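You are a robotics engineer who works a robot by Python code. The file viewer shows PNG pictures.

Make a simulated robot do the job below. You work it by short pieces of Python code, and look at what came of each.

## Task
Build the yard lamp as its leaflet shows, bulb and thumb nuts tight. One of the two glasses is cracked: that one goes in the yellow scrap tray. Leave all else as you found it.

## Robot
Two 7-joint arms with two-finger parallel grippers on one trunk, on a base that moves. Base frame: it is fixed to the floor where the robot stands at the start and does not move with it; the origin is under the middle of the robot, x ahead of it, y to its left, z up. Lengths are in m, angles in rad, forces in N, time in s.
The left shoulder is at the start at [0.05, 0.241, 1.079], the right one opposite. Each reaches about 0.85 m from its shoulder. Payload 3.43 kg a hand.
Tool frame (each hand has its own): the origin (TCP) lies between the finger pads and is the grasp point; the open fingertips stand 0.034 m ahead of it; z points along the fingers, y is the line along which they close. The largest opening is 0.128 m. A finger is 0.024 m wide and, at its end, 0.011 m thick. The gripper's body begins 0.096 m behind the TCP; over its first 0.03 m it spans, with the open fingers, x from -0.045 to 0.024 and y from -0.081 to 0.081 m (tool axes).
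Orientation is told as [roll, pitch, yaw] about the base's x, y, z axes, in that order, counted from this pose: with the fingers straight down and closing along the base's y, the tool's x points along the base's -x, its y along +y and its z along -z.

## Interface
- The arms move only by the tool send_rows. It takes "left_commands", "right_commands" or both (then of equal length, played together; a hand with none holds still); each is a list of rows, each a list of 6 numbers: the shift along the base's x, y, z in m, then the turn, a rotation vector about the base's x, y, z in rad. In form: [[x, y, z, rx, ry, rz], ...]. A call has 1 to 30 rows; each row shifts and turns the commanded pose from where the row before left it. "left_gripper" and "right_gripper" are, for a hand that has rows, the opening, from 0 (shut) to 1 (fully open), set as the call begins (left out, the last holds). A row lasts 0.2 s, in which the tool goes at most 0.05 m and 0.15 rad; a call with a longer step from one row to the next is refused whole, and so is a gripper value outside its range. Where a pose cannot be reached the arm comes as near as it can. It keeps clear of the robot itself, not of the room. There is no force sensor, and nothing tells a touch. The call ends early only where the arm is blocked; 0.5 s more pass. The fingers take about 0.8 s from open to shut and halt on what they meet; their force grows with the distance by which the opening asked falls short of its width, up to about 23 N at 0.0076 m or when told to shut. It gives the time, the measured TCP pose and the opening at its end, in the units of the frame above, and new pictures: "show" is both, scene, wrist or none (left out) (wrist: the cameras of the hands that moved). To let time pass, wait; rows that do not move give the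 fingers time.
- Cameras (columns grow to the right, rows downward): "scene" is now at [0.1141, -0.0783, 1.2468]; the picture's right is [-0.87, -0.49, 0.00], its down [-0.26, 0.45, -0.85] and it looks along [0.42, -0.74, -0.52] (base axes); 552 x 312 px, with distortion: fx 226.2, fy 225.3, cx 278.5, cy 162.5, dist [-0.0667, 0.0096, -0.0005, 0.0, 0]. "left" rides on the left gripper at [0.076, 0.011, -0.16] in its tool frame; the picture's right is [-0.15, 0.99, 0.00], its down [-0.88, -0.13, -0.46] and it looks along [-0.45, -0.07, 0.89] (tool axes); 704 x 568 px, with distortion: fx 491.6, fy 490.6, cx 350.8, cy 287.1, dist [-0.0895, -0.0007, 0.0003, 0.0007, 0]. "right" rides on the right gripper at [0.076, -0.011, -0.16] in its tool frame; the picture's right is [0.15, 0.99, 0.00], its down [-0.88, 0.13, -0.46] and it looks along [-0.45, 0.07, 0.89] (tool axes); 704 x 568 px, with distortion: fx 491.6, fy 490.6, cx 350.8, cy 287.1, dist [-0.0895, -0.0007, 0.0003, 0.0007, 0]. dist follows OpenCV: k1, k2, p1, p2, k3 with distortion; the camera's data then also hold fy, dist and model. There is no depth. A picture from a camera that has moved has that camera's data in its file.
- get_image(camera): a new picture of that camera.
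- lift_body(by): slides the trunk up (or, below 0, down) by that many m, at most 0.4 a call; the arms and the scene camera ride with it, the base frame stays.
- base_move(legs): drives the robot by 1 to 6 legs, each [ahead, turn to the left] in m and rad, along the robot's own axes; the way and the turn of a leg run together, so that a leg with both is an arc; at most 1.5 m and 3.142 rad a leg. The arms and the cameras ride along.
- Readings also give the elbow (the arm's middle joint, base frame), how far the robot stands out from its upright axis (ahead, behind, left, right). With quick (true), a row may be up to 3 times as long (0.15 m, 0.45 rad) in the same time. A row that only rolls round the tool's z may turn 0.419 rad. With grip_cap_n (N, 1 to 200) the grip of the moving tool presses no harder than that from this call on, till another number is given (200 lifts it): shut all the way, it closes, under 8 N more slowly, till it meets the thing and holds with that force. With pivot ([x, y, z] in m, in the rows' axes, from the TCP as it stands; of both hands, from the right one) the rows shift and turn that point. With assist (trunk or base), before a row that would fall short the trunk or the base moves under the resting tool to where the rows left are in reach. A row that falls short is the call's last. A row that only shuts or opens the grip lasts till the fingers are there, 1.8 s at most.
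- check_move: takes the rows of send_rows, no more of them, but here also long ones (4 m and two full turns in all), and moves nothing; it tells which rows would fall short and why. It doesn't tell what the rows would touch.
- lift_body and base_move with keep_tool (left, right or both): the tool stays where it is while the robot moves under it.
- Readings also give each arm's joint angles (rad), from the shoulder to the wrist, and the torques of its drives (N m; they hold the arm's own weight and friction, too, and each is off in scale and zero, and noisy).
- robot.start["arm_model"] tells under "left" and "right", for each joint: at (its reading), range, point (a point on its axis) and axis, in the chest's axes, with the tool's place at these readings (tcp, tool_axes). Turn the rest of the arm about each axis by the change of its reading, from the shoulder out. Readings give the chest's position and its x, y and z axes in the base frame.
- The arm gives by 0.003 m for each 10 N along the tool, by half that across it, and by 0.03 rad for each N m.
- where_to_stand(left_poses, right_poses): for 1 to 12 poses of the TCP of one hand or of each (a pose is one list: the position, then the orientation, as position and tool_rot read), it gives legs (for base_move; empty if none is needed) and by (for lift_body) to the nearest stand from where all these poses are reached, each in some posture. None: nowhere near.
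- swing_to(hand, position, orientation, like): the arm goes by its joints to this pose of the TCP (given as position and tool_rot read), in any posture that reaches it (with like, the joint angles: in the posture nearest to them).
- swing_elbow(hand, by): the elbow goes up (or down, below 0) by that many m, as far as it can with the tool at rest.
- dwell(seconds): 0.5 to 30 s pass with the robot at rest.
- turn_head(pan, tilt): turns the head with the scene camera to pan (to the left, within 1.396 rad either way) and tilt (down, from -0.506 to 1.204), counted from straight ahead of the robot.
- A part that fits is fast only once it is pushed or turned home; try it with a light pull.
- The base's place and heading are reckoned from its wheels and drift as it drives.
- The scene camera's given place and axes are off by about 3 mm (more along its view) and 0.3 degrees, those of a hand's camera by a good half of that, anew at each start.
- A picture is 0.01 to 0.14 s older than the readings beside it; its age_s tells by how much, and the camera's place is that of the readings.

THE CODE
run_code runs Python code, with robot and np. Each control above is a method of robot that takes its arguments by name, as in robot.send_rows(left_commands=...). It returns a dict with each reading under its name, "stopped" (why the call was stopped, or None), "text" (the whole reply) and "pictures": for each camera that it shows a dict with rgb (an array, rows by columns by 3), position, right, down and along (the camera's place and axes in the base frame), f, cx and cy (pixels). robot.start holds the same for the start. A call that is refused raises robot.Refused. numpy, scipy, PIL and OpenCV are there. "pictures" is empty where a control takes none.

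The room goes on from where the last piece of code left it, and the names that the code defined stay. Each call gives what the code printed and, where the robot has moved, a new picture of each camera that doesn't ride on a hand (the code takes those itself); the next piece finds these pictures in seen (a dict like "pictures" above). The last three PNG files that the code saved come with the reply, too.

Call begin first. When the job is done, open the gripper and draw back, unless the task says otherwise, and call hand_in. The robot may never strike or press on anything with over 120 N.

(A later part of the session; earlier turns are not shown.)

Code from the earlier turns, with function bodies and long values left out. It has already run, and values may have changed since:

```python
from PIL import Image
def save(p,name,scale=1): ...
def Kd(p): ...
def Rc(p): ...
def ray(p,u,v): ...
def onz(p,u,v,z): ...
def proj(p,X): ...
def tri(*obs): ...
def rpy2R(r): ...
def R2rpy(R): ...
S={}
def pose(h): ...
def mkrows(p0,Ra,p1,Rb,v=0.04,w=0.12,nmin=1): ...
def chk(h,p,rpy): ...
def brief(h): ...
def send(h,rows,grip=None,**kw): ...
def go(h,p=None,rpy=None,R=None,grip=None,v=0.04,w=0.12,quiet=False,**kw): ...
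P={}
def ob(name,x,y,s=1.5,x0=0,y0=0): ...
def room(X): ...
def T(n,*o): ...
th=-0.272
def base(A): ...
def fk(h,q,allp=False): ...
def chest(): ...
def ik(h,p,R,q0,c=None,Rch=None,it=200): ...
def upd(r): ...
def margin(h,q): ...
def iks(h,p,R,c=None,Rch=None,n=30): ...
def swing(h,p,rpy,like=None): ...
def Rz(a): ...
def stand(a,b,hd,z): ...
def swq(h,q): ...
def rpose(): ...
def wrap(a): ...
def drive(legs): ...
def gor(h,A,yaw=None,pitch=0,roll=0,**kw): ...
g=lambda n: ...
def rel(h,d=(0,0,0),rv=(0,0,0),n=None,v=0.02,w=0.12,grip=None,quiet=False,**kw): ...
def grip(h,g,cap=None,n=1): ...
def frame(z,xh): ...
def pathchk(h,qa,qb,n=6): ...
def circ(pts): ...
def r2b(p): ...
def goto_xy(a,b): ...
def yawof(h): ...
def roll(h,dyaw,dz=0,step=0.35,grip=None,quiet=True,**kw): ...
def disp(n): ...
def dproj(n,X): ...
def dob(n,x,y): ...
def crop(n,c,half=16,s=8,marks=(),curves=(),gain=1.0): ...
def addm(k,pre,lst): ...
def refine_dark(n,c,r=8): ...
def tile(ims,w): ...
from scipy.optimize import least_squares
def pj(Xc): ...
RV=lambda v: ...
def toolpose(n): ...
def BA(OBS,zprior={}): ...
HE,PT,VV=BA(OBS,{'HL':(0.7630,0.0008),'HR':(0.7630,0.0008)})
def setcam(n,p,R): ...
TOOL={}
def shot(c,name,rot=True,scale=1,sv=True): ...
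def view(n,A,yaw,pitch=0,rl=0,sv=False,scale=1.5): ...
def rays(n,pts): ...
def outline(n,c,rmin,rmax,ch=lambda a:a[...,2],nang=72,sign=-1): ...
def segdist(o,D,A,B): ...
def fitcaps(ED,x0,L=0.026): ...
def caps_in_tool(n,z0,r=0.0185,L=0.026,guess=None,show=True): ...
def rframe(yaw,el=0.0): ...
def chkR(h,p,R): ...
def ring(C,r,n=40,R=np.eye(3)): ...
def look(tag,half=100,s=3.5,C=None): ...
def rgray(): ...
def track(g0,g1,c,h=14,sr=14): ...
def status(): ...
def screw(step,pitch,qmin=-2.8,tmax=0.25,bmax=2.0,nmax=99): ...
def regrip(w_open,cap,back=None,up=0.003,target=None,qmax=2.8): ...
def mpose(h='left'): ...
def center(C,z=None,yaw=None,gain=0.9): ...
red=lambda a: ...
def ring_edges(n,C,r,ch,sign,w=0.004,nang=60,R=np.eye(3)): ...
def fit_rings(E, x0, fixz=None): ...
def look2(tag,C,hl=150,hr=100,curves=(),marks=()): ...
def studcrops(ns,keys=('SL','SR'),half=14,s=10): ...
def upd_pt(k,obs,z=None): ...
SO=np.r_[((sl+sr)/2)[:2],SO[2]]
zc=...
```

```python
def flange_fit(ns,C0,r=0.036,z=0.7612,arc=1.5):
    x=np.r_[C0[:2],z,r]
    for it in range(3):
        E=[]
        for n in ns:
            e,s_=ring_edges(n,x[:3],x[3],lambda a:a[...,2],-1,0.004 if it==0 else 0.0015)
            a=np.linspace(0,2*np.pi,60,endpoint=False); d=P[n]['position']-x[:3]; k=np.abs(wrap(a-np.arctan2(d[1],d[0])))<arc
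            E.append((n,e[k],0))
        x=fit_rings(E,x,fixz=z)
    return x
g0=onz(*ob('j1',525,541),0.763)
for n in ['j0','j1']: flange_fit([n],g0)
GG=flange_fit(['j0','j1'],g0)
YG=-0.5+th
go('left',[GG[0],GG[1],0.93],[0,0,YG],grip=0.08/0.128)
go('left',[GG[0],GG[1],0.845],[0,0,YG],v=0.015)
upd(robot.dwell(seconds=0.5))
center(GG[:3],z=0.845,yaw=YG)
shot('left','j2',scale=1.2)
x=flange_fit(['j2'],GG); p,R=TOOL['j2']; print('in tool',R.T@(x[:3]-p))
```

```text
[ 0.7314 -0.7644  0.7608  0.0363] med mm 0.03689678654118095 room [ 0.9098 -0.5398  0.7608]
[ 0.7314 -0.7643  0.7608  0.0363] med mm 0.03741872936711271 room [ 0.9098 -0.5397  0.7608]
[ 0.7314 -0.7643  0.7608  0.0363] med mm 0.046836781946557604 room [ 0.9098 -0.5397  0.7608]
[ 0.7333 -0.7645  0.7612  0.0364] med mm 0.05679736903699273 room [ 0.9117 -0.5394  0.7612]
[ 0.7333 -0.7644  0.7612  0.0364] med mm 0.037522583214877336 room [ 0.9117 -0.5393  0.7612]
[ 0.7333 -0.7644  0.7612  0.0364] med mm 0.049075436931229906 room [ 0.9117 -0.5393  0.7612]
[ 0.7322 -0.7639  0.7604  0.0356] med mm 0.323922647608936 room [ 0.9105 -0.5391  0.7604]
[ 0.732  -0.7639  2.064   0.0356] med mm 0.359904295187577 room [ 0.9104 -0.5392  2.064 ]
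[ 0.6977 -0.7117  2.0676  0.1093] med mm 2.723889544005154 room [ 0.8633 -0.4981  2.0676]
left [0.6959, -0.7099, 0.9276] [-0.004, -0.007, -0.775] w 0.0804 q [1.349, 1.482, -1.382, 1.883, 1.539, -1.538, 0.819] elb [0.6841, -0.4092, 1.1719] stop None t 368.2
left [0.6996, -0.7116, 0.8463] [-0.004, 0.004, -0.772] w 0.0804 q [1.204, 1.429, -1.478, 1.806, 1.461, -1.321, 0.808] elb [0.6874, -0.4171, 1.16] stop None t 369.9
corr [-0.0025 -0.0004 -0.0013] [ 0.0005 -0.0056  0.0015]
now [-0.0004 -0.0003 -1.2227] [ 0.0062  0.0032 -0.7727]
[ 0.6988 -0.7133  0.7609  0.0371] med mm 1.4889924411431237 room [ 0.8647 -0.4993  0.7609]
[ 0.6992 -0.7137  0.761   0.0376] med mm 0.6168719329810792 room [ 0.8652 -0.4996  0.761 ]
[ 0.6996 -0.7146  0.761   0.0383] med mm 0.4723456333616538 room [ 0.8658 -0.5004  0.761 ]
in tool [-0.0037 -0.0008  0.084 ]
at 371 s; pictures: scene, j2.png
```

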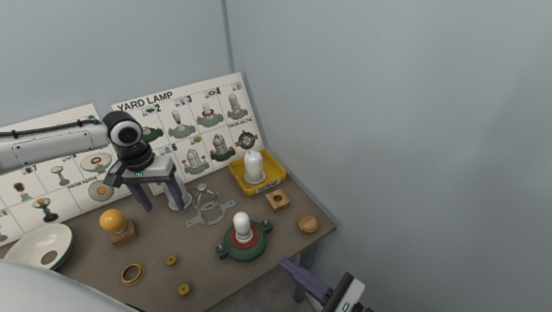

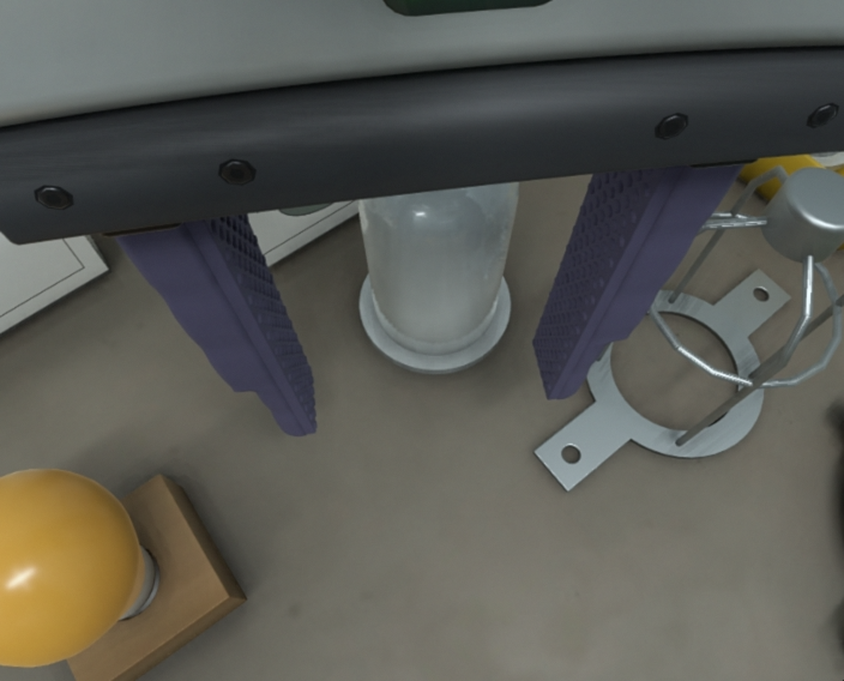

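```python
print('cage holes now',onz(*ob('j2',570,454,1.2),0.763),onz(*ob('j2',762,294,1.2),0.763),'before',PT['HL'],PT['HR'])
rel('left',[0,0,0.09],v=0.025)
def fit_rings(E,x0,fixz=None):
    RY=[(rays(n,e),k) for n,e,k in E]
    def f(x):
        res=[]
        z=x[2] if fixz is None else fixz
        for (o,D),k in RY:
            X=o+D*((z-o[2])/D[:,2])[:,None]; res.append(np.linalg.norm(X[:,:2]-x[:2],axis=1)-x[3+k])
        if fixz is not None: res.append([x[2]-fixz])
        return np.concatenate(res)/0.0003
    s=least_squares(f,x0,loss='cauchy',x_scale=1e-3); x=s.x
    if fixz is not None: x[2]=fixz
    fit_rings.med=np.median(abs(s.fun))*0.3; return x
fs=[flange_fit([n],g0) for n in ['j0','j1','j2']]
print(np.array(fs)); GG=np.mean(fs,0); print(GG,room(GG))
```

```text
cage holes now [ 0.6424 -0.7382  0.763 ] [ 0.6061 -0.865   0.763 ] before [ 0.6405 -0.7392  0.7626] [ 0.6045 -0.8656  0.7631]
left [0.6977, -0.7119, 0.9358] [0.006, 0.001, -0.773] w 0.0804 tq [7.93, 2.32, 5.73, 0.53, 0.03, -0.08, -0.01] 
[[ 0.7314 -0.7643  0.7612  0.0363]
 [ 0.7333 -0.7644  0.7612  0.0364]
 [ 0.7334 -0.7648  0.7612  0.0364]]
[ 0.7327 -0.7645  0.7612  0.0364] [ 0.9112 -0.5396  0.7612]
at 373 s; pictures: scene
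```

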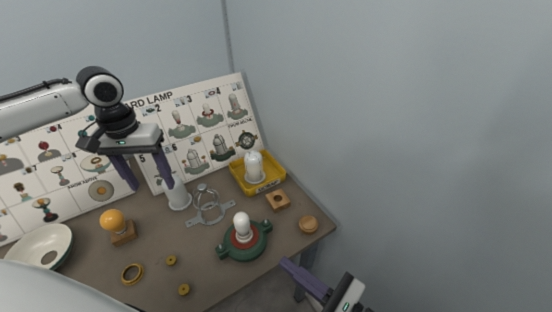

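```python
assert np.linalg.norm(room(GG)[:2]-[0.911,-0.54])<0.005
go('left',[GG[0],GG[1],0.93],[0,0,YG])
go('left',[GG[0],GG[1],0.845],[0,0,YG],v=0.015)
upd(robot.dwell(seconds=0.5))
shot('left','j3',scale=1.2)
x=flange_fit(['j3'],GG,arc=1.2); p,R=TOOL['j3']; print(x,fit_rings.med,'in tool',R.T@(x[:3]-p),R2rpy(R))
```

```text
left [0.7302, -0.765, 0.9294] [0.001, 0.001, -0.773] w 0.0804 q [1.33, 1.279, -1.316, 1.597, 1.503, -1.6, 0.728] elb [0.6885, -0.4689, 1.1556] stop None t 373.6
left [0.7335, -0.7639, 0.8445] [0.003, -0.001, -0.774] w 0.0804 q [1.166, 1.248, -1.367, 1.543, 1.445, -1.386, 0.714] elb [0.6865, -0.4729, 1.1385] stop None t 375.2
[ 0.7326 -0.7644  0.7612  0.0364] 0.014943468019376628 in tool [ 0.0007 -0.0008  0.0834] [ 0.0026 -0.0031 -0.7742]
at 376 s; pictures: scene, j3.png
```

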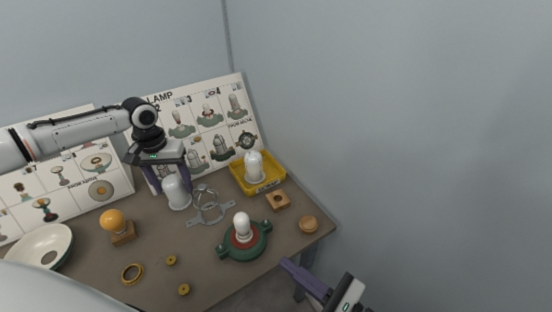

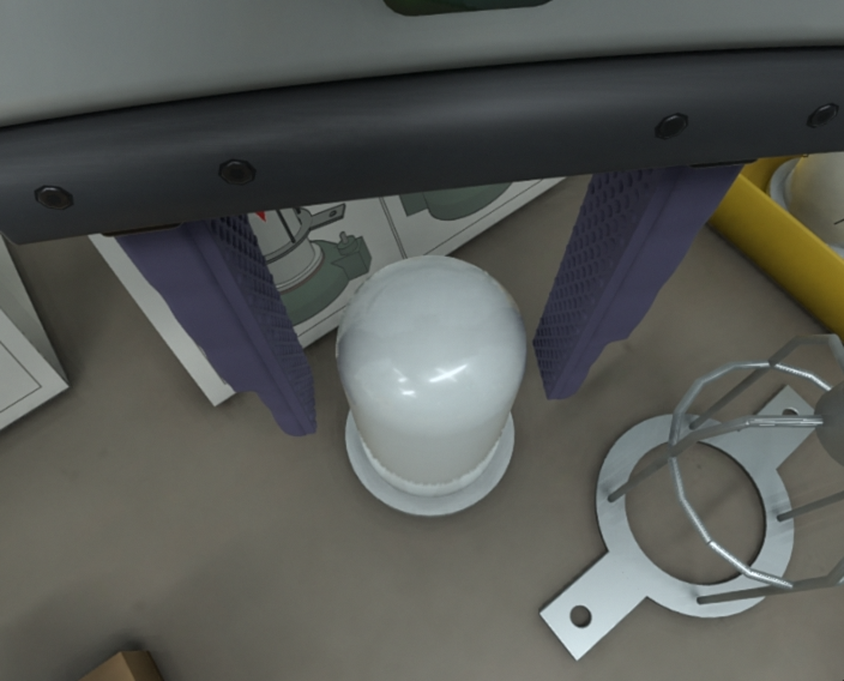

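```python
rel('left',R@np.array([0.0006,-0.0007,0]))
grip('left',0,cap=16)
shot('left','j4',sv=False)
x=flange_fit(['j4'],GG,arc=1.2); p,R=TOOL['j4']; GT=R.T@(x[:3]-p); print('in tool',GT,R2rpy(R))
rel('left',[0,0,0.03],v=0.01)
rel('left',[0,0,0.125],v=0.03)
go('left',[SO[0],SO[1],1.0],[0,0,YG],v=0.03)
upd(robot.dwell(seconds=0.5))
p,R=mpose(); tgt=SO-R@np.array([GT[0],GT[1],0])
center(tgt,z=0.982,yaw=YG)
look2('j5',SO+[0,0,0.05],hl=150,hr=100)
```

```text
left [0.7335, -0.7641, 0.8449] [0.003, -0.003, -0.774] w 0.0804 tq [10.9, 4.41, 6.03, 1.28, 0.03, 0.02, 0.08] 
left width 0.0571 [0.7333, -0.7643, 0.845]
in tool [0.0007 0.0001 0.0836] [-0.0013 -0.0032 -0.7653]
left [0.7306, -0.764, 0.8753] [-0.002, -0.003, -0.765] w 0.0571 tq [11.05, 3.34, 6.19, 0.67, 0.02, -0.03, -0.01] 
left [0.7323, -0.765, 0.9993] [-0.002, -0.001, -0.765] w 0.0571 tq [11.55, 0.87, 6.45, 0.42, -0.05, -0.03, 0.06] 
left [0.4772, -0.8066, 0.9999] [-0.002, 0.001, -0.773] w 0.0571 q [1.511, 0.892, -1.295, 2.051, 1.646, -1.791, 1.583] elb [0.6718, -0.5859, 1.1689] stop None t 382.7
corr [ 0.0003 -0.0018 -0.0177] [-0.0001 -0.0012  0.0015]
now [ 0.0011 -0.0009  0.1663] [ 0.0009  0.0006 -0.7735]
tool [ 0.4788 -0.8106  0.9838] [ 0.0009  0.0006 -0.7735] rel [ 0.0016 -0.0014  0.1163]
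at 384 s; pictures: scene, j5.png
```

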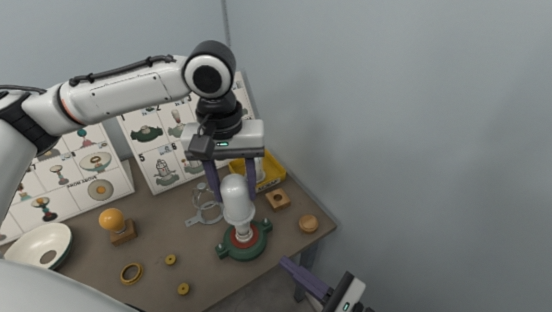

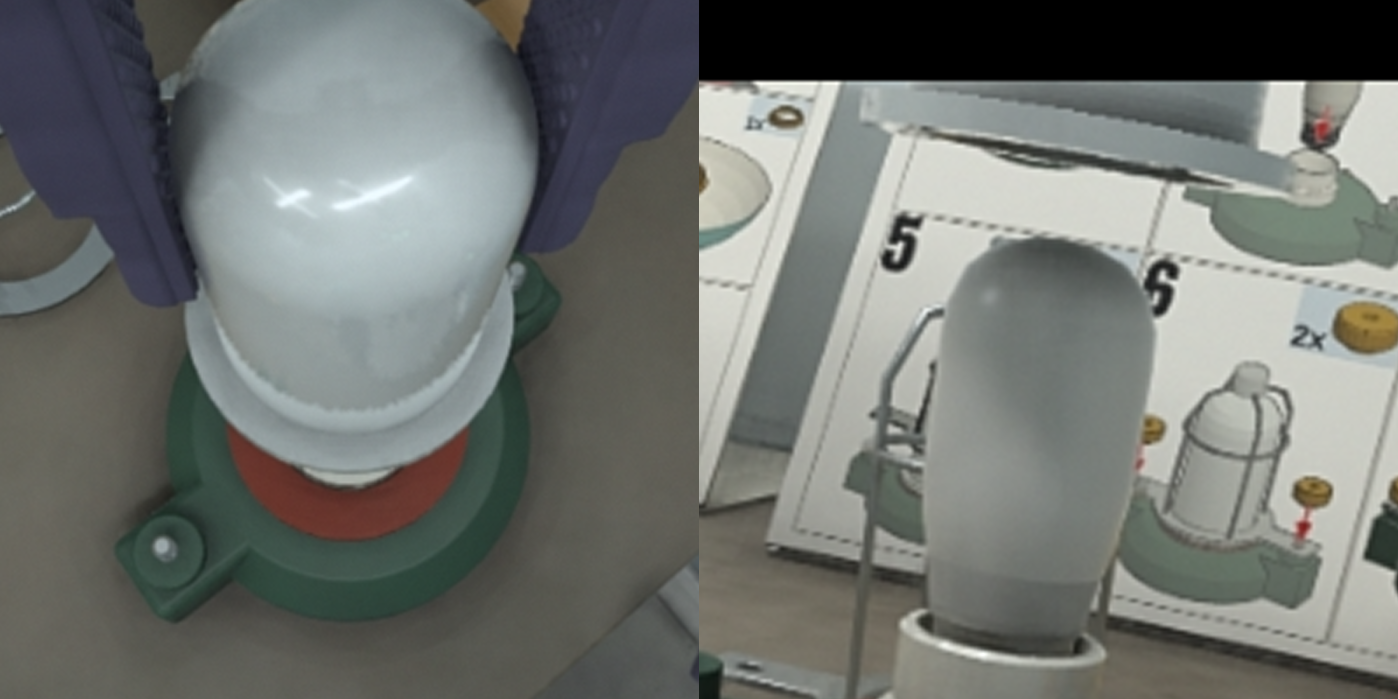

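```python
rel('left',[-0.0008,0.0007,-0.095],v=0.01)
upd(robot.dwell(seconds=0.6))
look2('j6',SO+[0,0,-0.015],hl=170,hr=120,marks=[PT['SL'],PT['SR']])
studcrops(['j6l'])
```

```text
left [0.4781, -0.8111, 0.8888] [0.0, 0.001, -0.775] w 0.0571 tq [12.08, 0.8, 5.57, 1.69, -0.02, 0.09, 0.1] 
tool [ 0.4779 -0.8102  0.889 ] [ 0.0009  0.0013 -0.7738] rel [ 0.0007 -0.001   0.0866]
at 387 s; pictures: scene, j6.png, z.png
```

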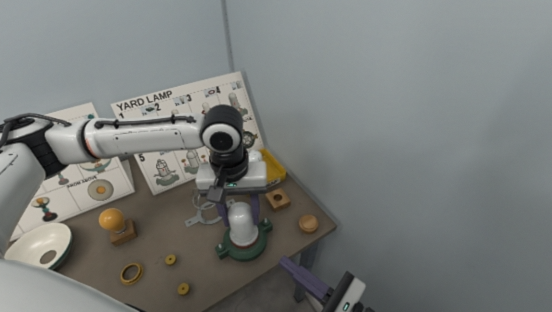

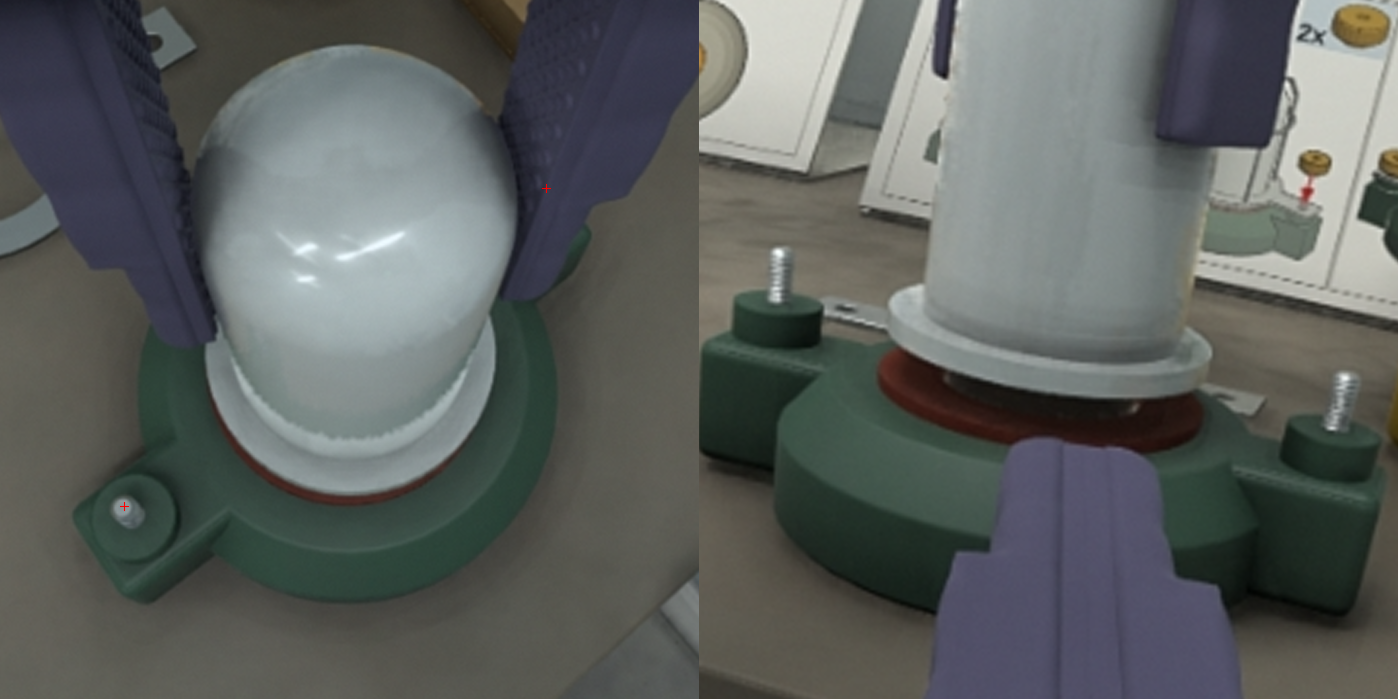

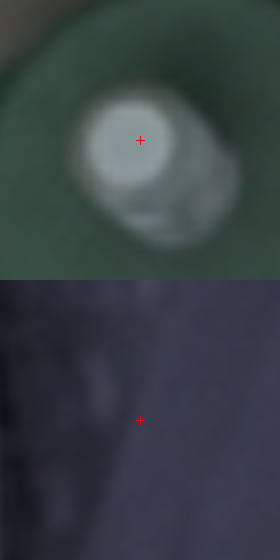

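```python
rel('left',[0.0001,0.0008,-0.005])
zc=0.884
for i in range(8):
    rel('left',[0,0,-0.0015]); zc-=0.0015
    if S['left_joint torques'][0]<10.3: break
upd(robot.dwell(seconds=0.5))
look2('j7',SO+[0,0,-0.015],hl=170,hr=120,marks=[PT['SL'],PT['SR']])
studcrops(['j7l'])
```

```text
left [0.4763, -0.8091, 0.885] [0.0, 0.001, -0.775] w 0.0571 tq [11.5, 0.59, 4.93, 1.6, -0.14, 0.17, 0.02] 
left [0.4766, -0.8093, 0.8829] [0.0, 0.001, -0.775] w 0.0571 tq [11.85, 0.51, 5.59, 1.22, -0.04, 0.13, 0.01] 
left [0.4775, -0.8103, 0.8812] [0.0, 0.001, -0.775] w 0.0571 tq [12.1, 1.03, 5.72, 1.33, -0.07, 0.1, 0.05] 
left [0.4772, -0.8093, 0.8805] [0.0, 0.001, -0.775] w 0.0571 tq [11.62, 0.38, 5.9, 1.49, -0.11, 0.03, 0.08] 
left [0.4761, -0.8095, 0.8782] [0.0, 0.0, -0.775] w 0.0571 tq [10.86, 1.23, 5.05, 1.66, -0.2, 0.26, 0.12] 
left [0.4762, -0.8093, 0.8782] [-0.004, 0.0, -0.775] w 0.0571 tq [9.89, 1.76, 3.91, -0.03, -0.53, -0.17, 0.0] 
tool [ 0.4758 -0.8093  0.8792] [-0.0037  0.0009 -0.7755] rel [-0.0014 -0.0001  0.0767]
at 391 s; pictures: scene, j7.png, z.png
```

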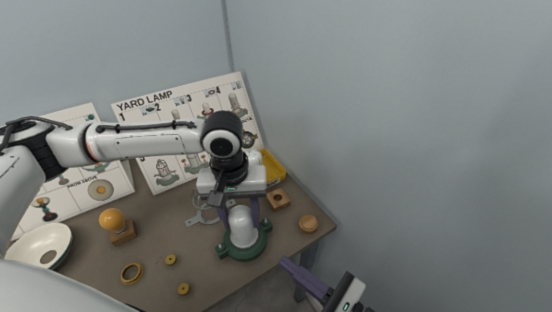

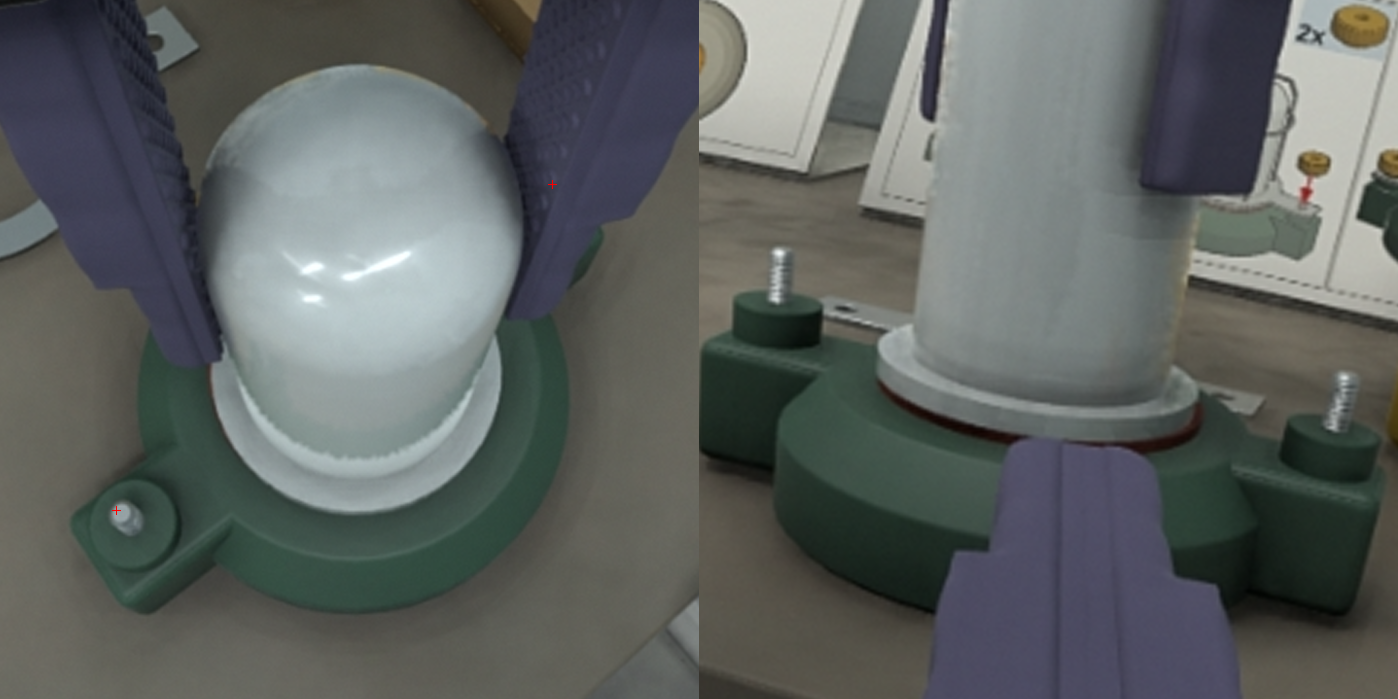

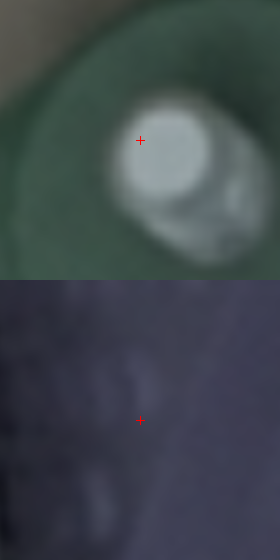

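```python
rel('left',[0,0,0.002])
grip('left',0.09/0.128,cap=200,n=3)
rel('left',[0,0,0.075],v=0.025)
A=room(SO); grip('left',1)
for i,yw in enumerate([-0.2,0.5,-1.0,-2.2,-3.2]): view(f'l{i}',[A[0],A[1],0.95],yw)
ln=[f'l{i}' for i in range(5)]
studcrops(ln)
Image.fromarray(tile([np.ascontiguousarray(disp(n)[170:568,130:580]) for n in ln],3)).save('z2.png')
```

```text
left [0.4793, -0.8089, 0.8793] [-0.002, 0.002, -0.773] w 0.0571 tq [11.81, 0.79, 4.8, 1.16, -0.27, -0.24, 0.1] 
left width 0.0898 [0.4793, -0.809, 0.8793]
left [0.476, -0.8091, 0.956] [-0.004, 0.002, -0.773] w 0.0898 tq [11.23, -0.34, 4.8, 0.73, -0.04, 0.04, -0.03] 
left width 0.1282 [0.4759, -0.8091, 0.9558]
left [0.4787, -0.8089, 0.9484] [0.005, 0.0, -0.47] w 0.1282 q [1.372, 0.901, -1.321, 2.068, 1.508, -1.716, 1.873] elb [0.67, -0.5838, 1.143] stop None t 396.3
left [0.4762, -0.8101, 0.9522] [-0.002, -0.003, 0.227] w 0.1282 q [1.368, 0.897, -1.316, 2.072, 1.503, -1.717, 2.574] elb [0.67, -0.5838, 1.143] stop None t 398.4
left [0.4792, -0.8078, 0.9472] [0.001, 0.0, -1.272] w 0.1282 q [1.384, 0.904, -1.335, 2.072, 1.51, -1.705, 1.072] elb [0.671, -0.5836, 1.1459] stop None t 402.0
left [0.4755, -0.8089, 0.9512] [-0.003, 0.0, -2.474] w 0.1282 q [1.412, 0.902, -1.358, 2.07, 1.527, -1.695, -0.124] elb [0.6703, -0.5826, 1.152] stop None t 405.2
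left [0.4774, -0.809, 0.951] [0.005, -0.005, 2.813] w 0.1282 q [1.417, 0.913, -1.367, 2.07, 1.531, -1.682, -1.131] elb [0.6741, -0.5805, 1.1544] stop None t 407.9
at 408 s; pictures: scene, z.png, z2.png
```

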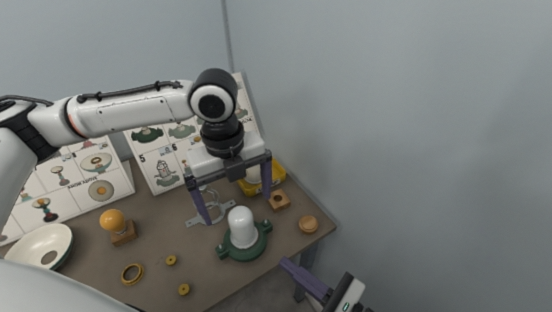

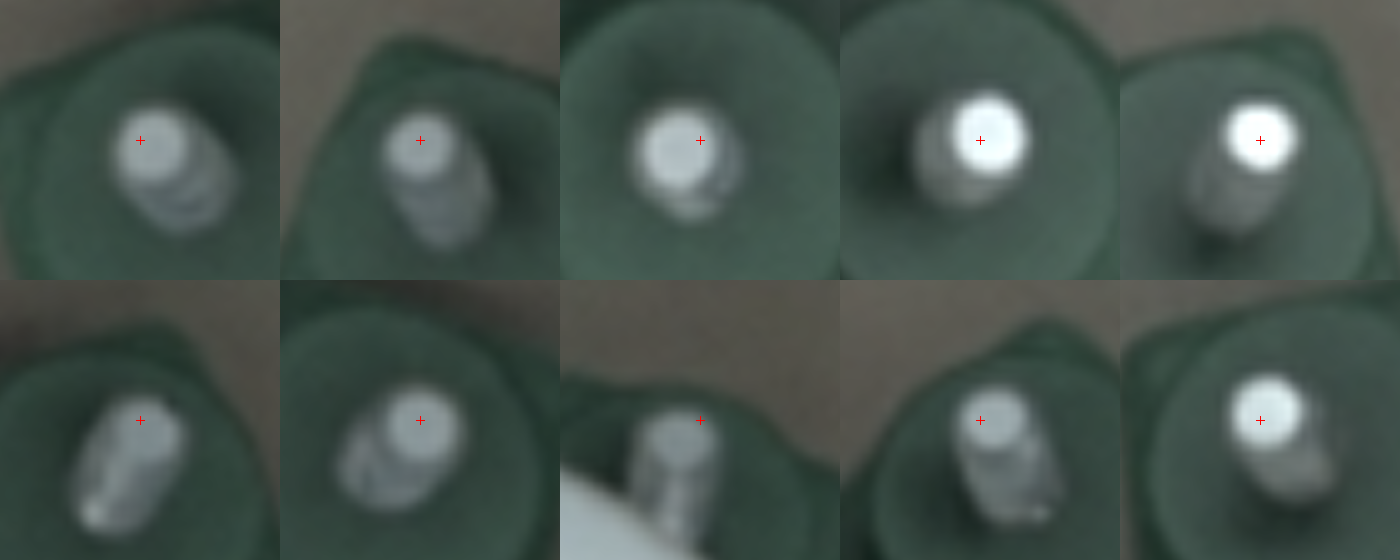

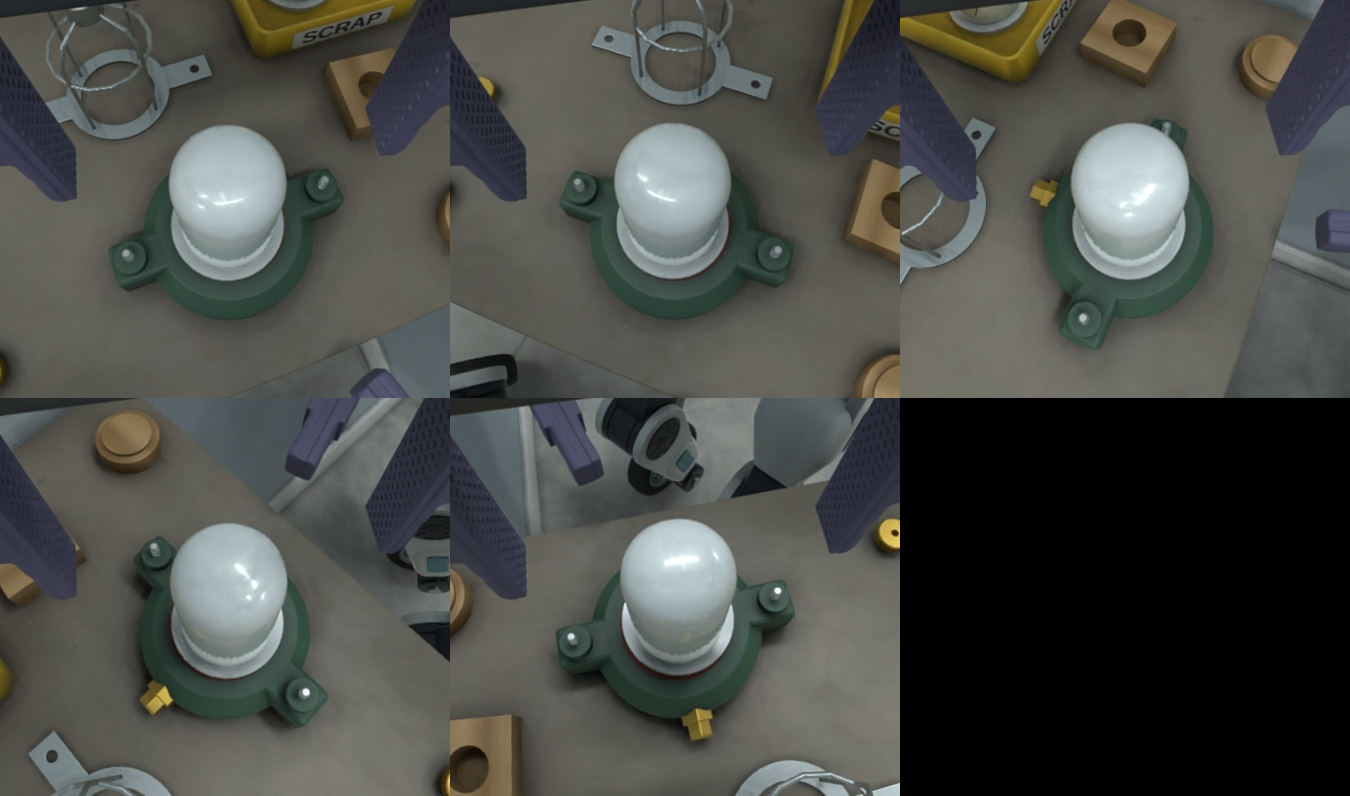

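```python
oL=[(1.1,1.0),(-0.1,0.8),(-2.1,1.1),(1.0,-0.6),(0.1,-0.3)]; oR=[(0.7,1.2),(0.3,0.9),(-1.9,1.8),(1.6,-0.2),(0.6,-0.7)]
sls=[];srs=[]
for n,a,b in zip(ln,oL,oR):
    sl=onz(*dob(n,*(dproj(n,PT['SL'])[0]+a)),0.8129); sr=onz(*dob(n,*(dproj(n,PT['SR'])[0]+b)),0.8129); sls.append(sl); srs.append(sr)
    x=flange_fit([n],SO,z=0.7955,arc=1.4)
    print(n,'mid',(sl+sr)/2,'len',round(np.linalg.norm(sl-sr),4),'glass-mid',x[:2]-((sl+sr)/2)[:2],round(x[3],4))
PT['SL']=np.mean(sls,0); PT['SR']=np.mean(srs,0); SO=np.r_[((PT['SL']+PT['SR'])/2)[:2],SO[2]]
dS=PT['SL']-PT['SR']; dH=PT['HL']-PT['HR']
print(SO,'stud dir',np.arctan2(dS[1],dS[0]),'hole dir',np.arctan2(dH[1],dH[0]))
CG=(PT['HL']+PT['HR'])/2; A=room(CG); print(A)
gor('left',[0.72,-0.64,0.98],-1.6)
view('o0',[A[0],A[1],0.95],-1.57)
view('o1',[A[0],A[1],0.95],0.0,sv=True)
```

```text
l0 mid [ 0.4763 -0.8092  0.8129] len 0.1316 glass-mid [0.0005 0.0006] 0.0364
l1 mid [ 0.4766 -0.8093  0.8129] len 0.1322 glass-mid [0.0008 0.0013] 0.0365
l2 mid [ 0.4783 -0.808   0.8129] len 0.1312 glass-mid [-0.0003  0.0003] 0.0363
l3 mid [ 0.4766 -0.8086  0.8129] len 0.1315 glass-mid [-0.0012  0.0006] 0.0365
l4 mid [ 0.477  -0.8089  0.8129] len 0.1317 glass-mid [-0.0013  0.0017] 0.0364
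[ 0.477  -0.8088  0.8175] stud dir 1.3148138330043133 hole dir 1.2929369416366747
[ 0.8152 -0.6057  0.7628]
left [0.5219, -0.81, 0.9789] [-0.002, 0.003, -1.874] w 0.1282 q [1.494, 0.988, -1.361, 1.993, 1.593, -1.723, 0.323] elb [0.6824, -0.5587, 1.1718] stop None t 411.3
left [0.6223, -0.8009, 0.951] [0.001, -0.001, -1.844] w 0.1282 q [1.417, 1.15, -1.358, 1.826, 1.527, -1.656, 0.017] elb [0.6876, -0.5061, 1.16] stop None t 413.0
left [0.6229, -0.8048, 0.9485] [0.0, -0.001, -0.269] w 0.1282 q [1.36, 1.136, -1.3, 1.812, 1.504, -1.669, 1.585] elb [0.6874, -0.512, 1.1582] stop None t 416.8
at 417 s; pictures: scene, o1.png
```

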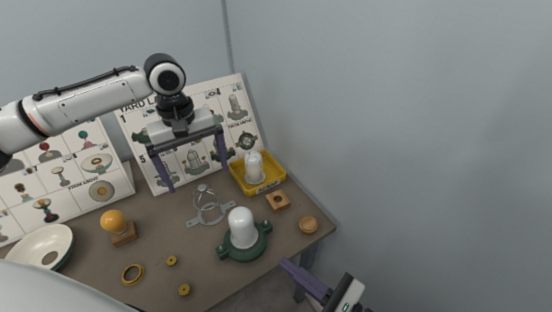

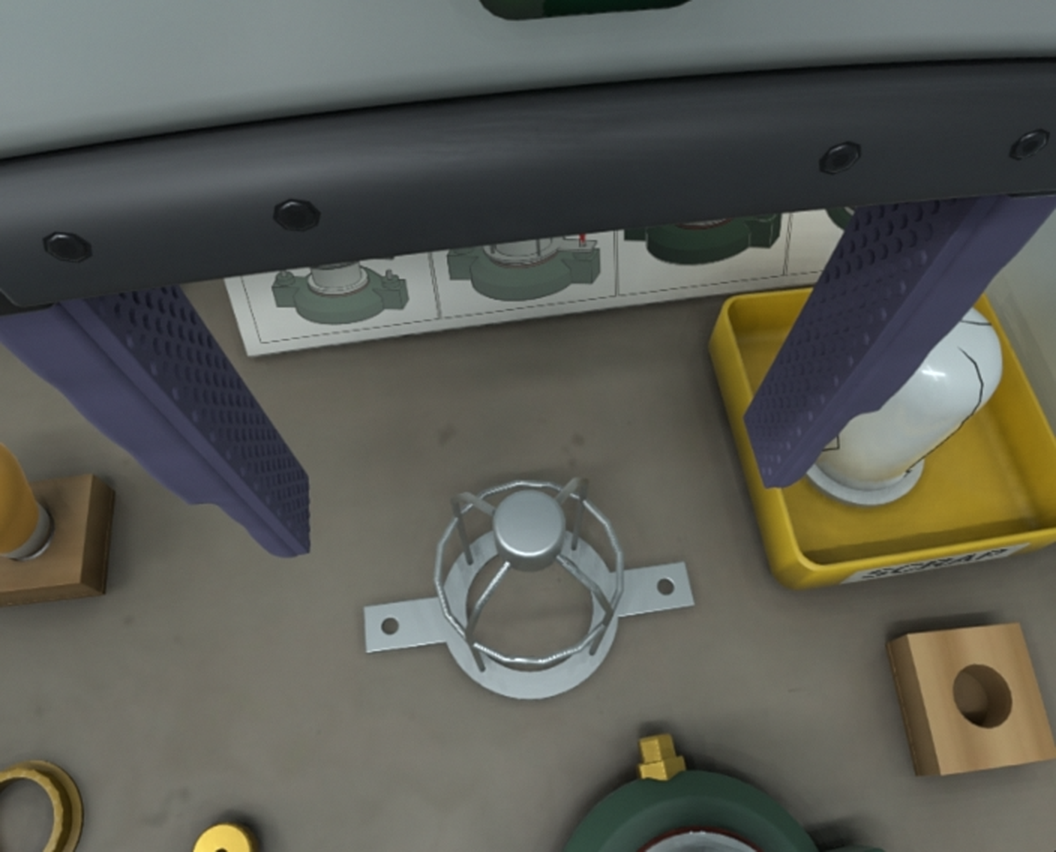

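```python
KN=T('knob',ob('o1',528,522),ob('j1',743,696),ob('j0',747,312))
print('knob dia',np.linalg.norm(onz(*ob('o1',493,523),KN[2])-onz(*ob('o1',564,523),KN[2])))
for n in ['o1','j1','d3']:
    x=np.r_[CG[:2],0.763,0.031]
    for it in range(2):
        e,s_=ring_edges(n,x[:3],x[3],lambda a:a[...,2],1,0.003); x=fit_rings([(n,e,0)],x,fixz=0.763)
    print(n,x,fit_rings.med)
ims=[crop(n,dproj(n,np.r_[CG[:2],0.865])[0],55,4,curves=[dproj(n,ring(np.r_[CG[:2],z],0.012,24)) for z in (KN[2],KN[2]-0.018)]) for n in ['d4','j0','d3']]
Image.fromarray(np.hstack(ims)).save('z.png')
```

```text
knob [ 0.6235 -0.8024  0.8819] [0.0003, 0.0004, 0.0002] room [ 0.8161 -0.6054  0.8819]
knob dia 0.02303975170286304
o1 [ 0.6228 -0.8026  0.763   0.03  ] 0.1414847056205766
j1 [ 0.6237 -0.8029  0.763   0.03  ] 0.16239340554730086
d3 [ 0.6227 -0.8025  0.763   0.03  ] 0.08997460210412311
at 417 s; pictures: z.png
```

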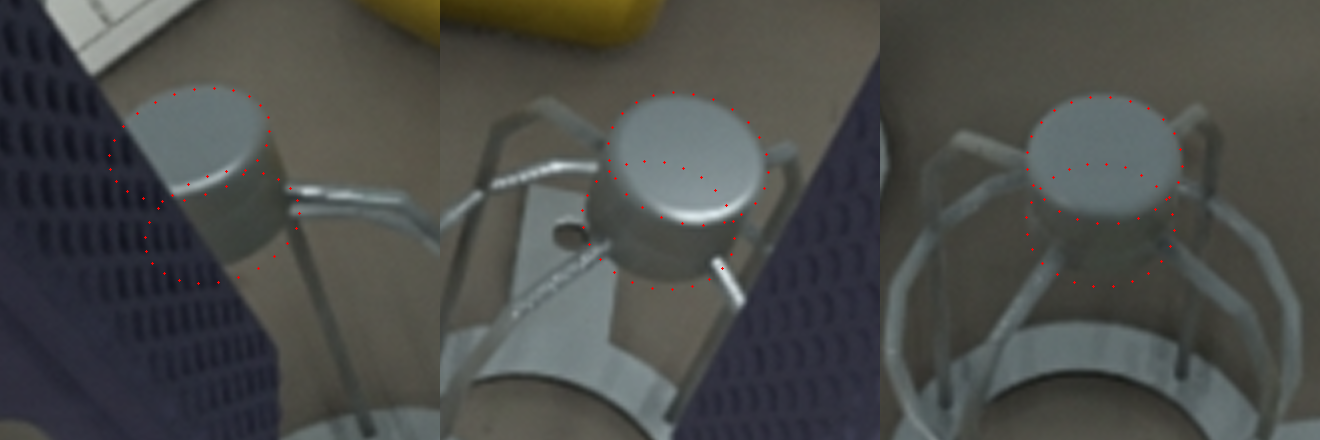

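```python
YC=np.arctan2(dH[1],dH[0])-np.pi/2
CGn=np.r_[(CG[:2]+np.array([0.6232,-0.8026]))/2,0.763]
go('left',[CGn[0],CGn[1],0.935],[0,0,YC],grip=0.04/0.128)
go('left',[CGn[0],CGn[1],0.905],[0,0,YC],v=0.01)
upd(robot.dwell(seconds=0.5))
def holes_tool(n,zt,guess=None):
    p,R=TOOL[n]; out=[]; cs=[]
    for sgn in (1,-1):
        X=p+R@(np.array([0,sgn*0.0657,zt]) if guess is None else guess[0 if sgn>0 else 1]); c=refine_dark(n,dproj(n,X)[0],10)
        o,D=rays(n,[c]); ot=R.T@(o-p); Dt=R.T@D[0]; out.append(ot+Dt*(zt-ot[2])/Dt[2]); cs.append(c)
    out=np.array(out); d=out[0]-out[1]
    print('holes in tool',out,'mid',out.mean(0),'ang',np.arctan2(-d[0],d[1]),'len',np.linalg.norm(d)); return out,cs
shot('left','o2',scale=1.2)
HT,cs=holes_tool('o2',TOOL['o2'][0][2]-0.763); print(R2rpy(TOOL['o2'][1]))
Image.fromarray(np.hstack([crop('o2',c,14,10,[c]) for c in cs])).save('z.png')
```

```text
left [0.6239, -0.8021, 0.9347] [0.0, 0.0, -0.279] w 0.0405 q [1.332, 1.141, -1.309, 1.819, 1.487, -1.637, 1.576] elb [0.6911, -0.5081, 1.1536] stop None t 417.7
left [0.6214, -0.8022, 0.9055] [0.0, 0.0, -0.279] w 0.0405 q [1.319, 1.143, -1.382, 1.817, 1.461, -1.555, 1.58] elb [0.6871, -0.5077, 1.1466] stop None t 418.8
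holes in tool [[-0.0015  0.0666  0.1429]
 [-0.002  -0.0649  0.1429]] mid [-0.0018  0.0009  0.1429] ang -0.0034888454159292025 len 0.13148012094752382
[-0.002   0.0003 -0.2784]
at 419 s; pictures: scene, o2.png, z.png
```

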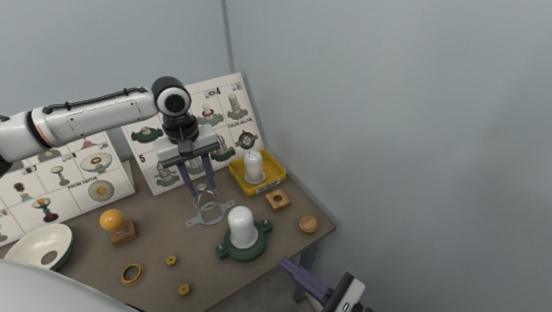

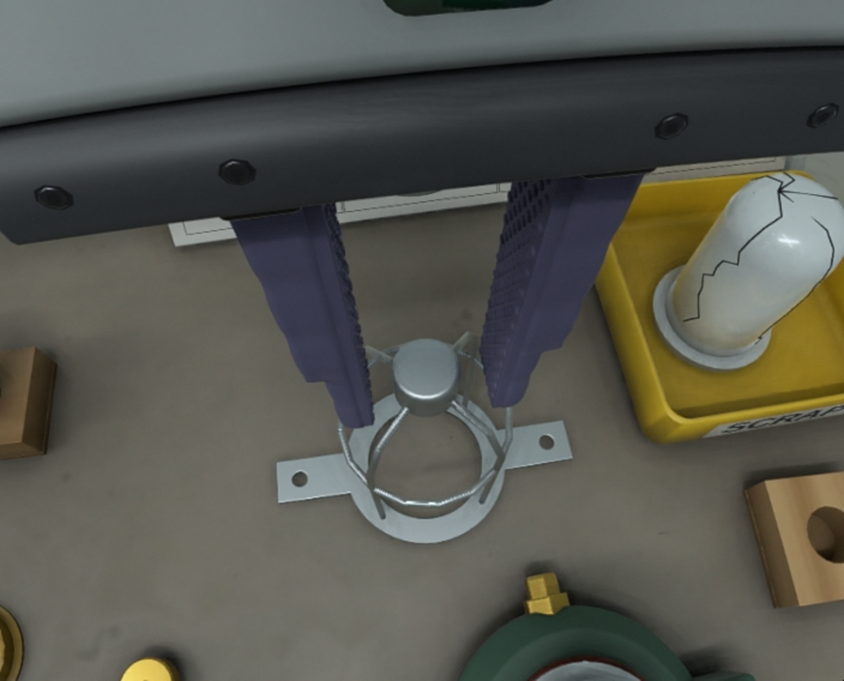

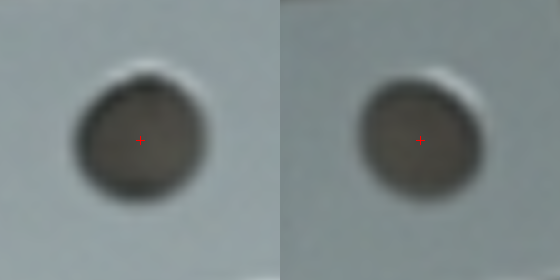

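```python
p,R=TOOL['o2']
rel('left',R@np.array([-0.0017,0.0008,0.001]))
grip('left',0,cap=200)
upd(robot.dwell(seconds=0.5))
shot('left','o3',sv=False); ZH=TOOL['o3'][0][2]-0.763; print(ZH)
HT,cs=holes_tool('o3',ZH)
rel('left',[0,0,0.03],v=0.008)
upd(robot.dwell(seconds=0.6))
shot('left','o4',scale=1.2); HT,cs=holes_tool('o4',ZH,HT)
chk('left',[SO[0],SO[1],1.06],[0,0,YC]);
```

```text
left [0.6226, -0.8025, 0.906] [0.0, 0.001, -0.279] w 0.0405 tq [11.19, 2.11, 5.87, 0.33, 0.04, 0.05, 0.02] 
left width 0.0227 [0.6226, -0.8024, 0.906]
0.1429115033695758
holes in tool [[-0.0002  0.066   0.1429]
 [-0.0006 -0.0656  0.1429]] mid [-0.0004  0.0002  0.1429] ang -0.003546434333539684 len 0.13154771309326788
left [0.6227, -0.801, 0.9343] [0.0, 0.001, -0.279] w 0.0227 tq [12.13, 0.17, 5.94, 0.24, 0.11, -0.05, -0.01] 
holes in tool [[-0.0002  0.0659  0.1429]
 [-0.0006 -0.0655  0.1429]] mid [-0.0004  0.0002  0.1429] ang -0.003387978380537106 len 0.1314739623160928
every row is in reach
at 423 s; pictures: scene, o4.png
```

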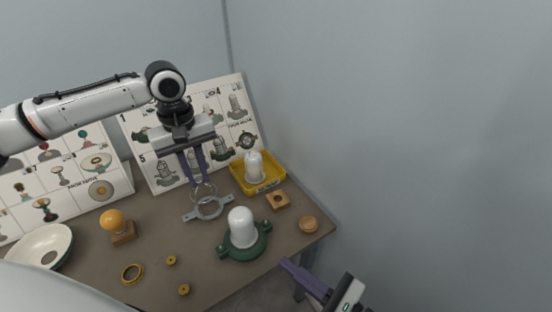

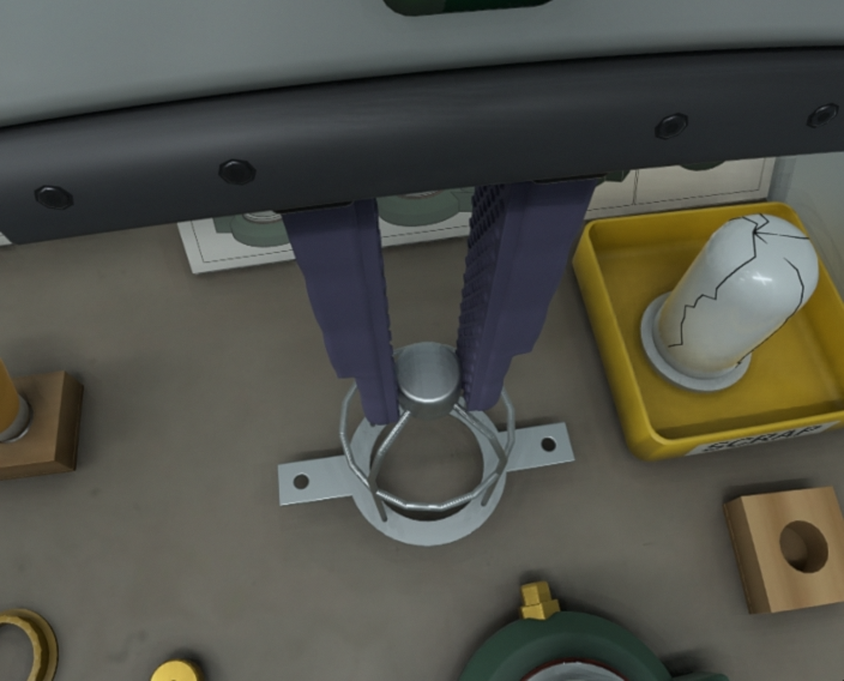

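```python
rel('left',[0,0,0.128],v=0.025)
YS=np.arctan2(dS[1],dS[0])-np.pi/2-0.0035
Rs=rpy2R([0,0,YS]); tgt=SO-Rs@np.r_[HT.mean(0)[:2],0]+[-0.0002,0.0005,0]
go('left',[tgt[0],tgt[1],1.063],[0,0,YS],v=0.02)
upd(robot.dwell(seconds=0.6))
center(tgt,z=1.052,yaw=YS)
look2('o5',SO+[0,0,0.06],hl=150,hr=110,marks=[PT['SL'],PT['SR']])
HT,cs=holes_tool('o5l',ZH,HT)
```

```text
left [0.6232, -0.8006, 1.0625] [0.0, 0.001, -0.279] w 0.0227 tq [12.62, -0.99, 5.9, -0.07, -0.02, -0.02, -0.01] 
left [0.4777, -0.8094, 1.0646] [-0.002, 0.005, -0.259] w 0.0227 q [1.733, 0.874, -1.368, 1.988, 1.81, -1.822, 2.089] elb [0.6678, -0.5925, 1.2192] stop None t 426.2
corr [-0.0019  0.0015 -0.0121] [-0.0019 -0.0069  0.0005]
now [-0.0004 -0.0006  0.2357] [-0.0057  0.0005 -0.2596]
tool [ 0.4759 -0.8089  1.0532] [-0.0057  0.0005 -0.2596] rel [-0.001  -0.0001  0.1757]
holes in tool [[-0.0002  0.066   0.1429]
 [-0.0007 -0.0656  0.1429]] mid [-0.0004  0.0002  0.1429] ang -0.0038701298632076234 len 0.1315559429711628
at 428 s; pictures: scene, o5.png
```

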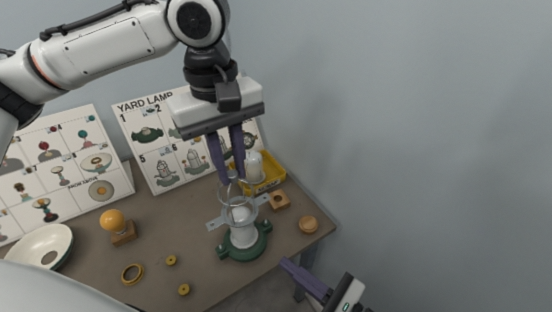

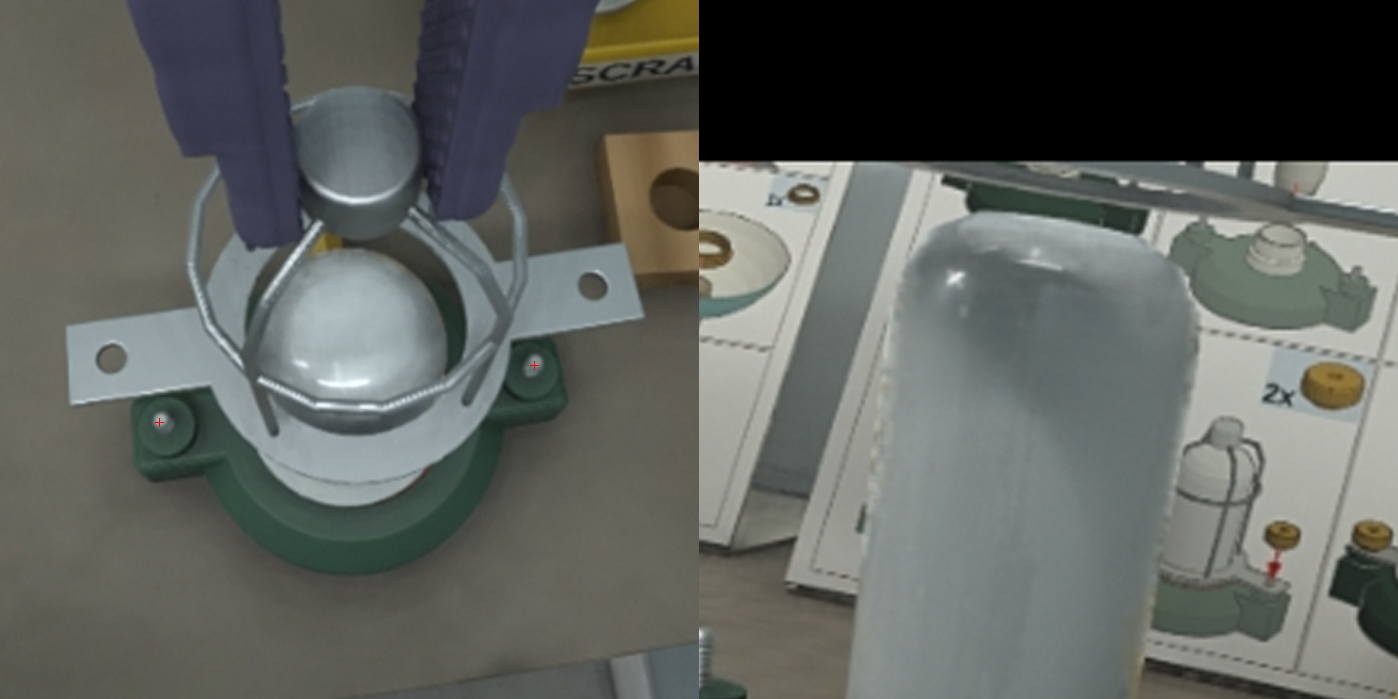

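```python
rel('left',[0.0005,0.0003,-0.004],[0.004,0,0])
upd(robot.dwell(seconds=0.6))
shot('left','o6',sv=False)
def cage_err(n,oa,ob_):
    p,R=TOOL[n]; H=np.array([p+R@h for h in HT])
    sl=onz(*dob(n,*(dproj(n,PT['SL'])[0]+oa)),0.8129); sr=onz(*dob(n,*(dproj(n,PT['SR'])[0]+ob_)),0.8129)
    e=np.array([sl,sr])-H; a=H[0]-H[1]; b=sl-sr
    dy=np.arctan2(b[1],b[0])-np.arctan2(a[1],a[0])
    print('err',e,'mean',e.mean(0),'dyaw',dy,'len',np.linalg.norm(b),'rpy',R2rpy(R)); return e.mean(0),dy
cage_err('o6',(0,0),(0,0))
studcrops(['o6'],half=10,s=16)
```

```text
left [0.475, -0.8083, 1.048] [0.002, -0.005, -0.261] w 0.0227 tq [11.79, -0.92, 5.94, -0.47, -0.05, 0.17, 0.0] 
err [[ 0.0003 -0.0007 -0.0923]
 [ 0.0004 -0.0009 -0.092 ]] mean [ 0.0004 -0.0008 -0.0922] dyaw 0.00100477538234367 len 0.13165046657561022 rpy [ 0.0021 -0.0053 -0.2609]
at 429 s; pictures: scene, z.png
```

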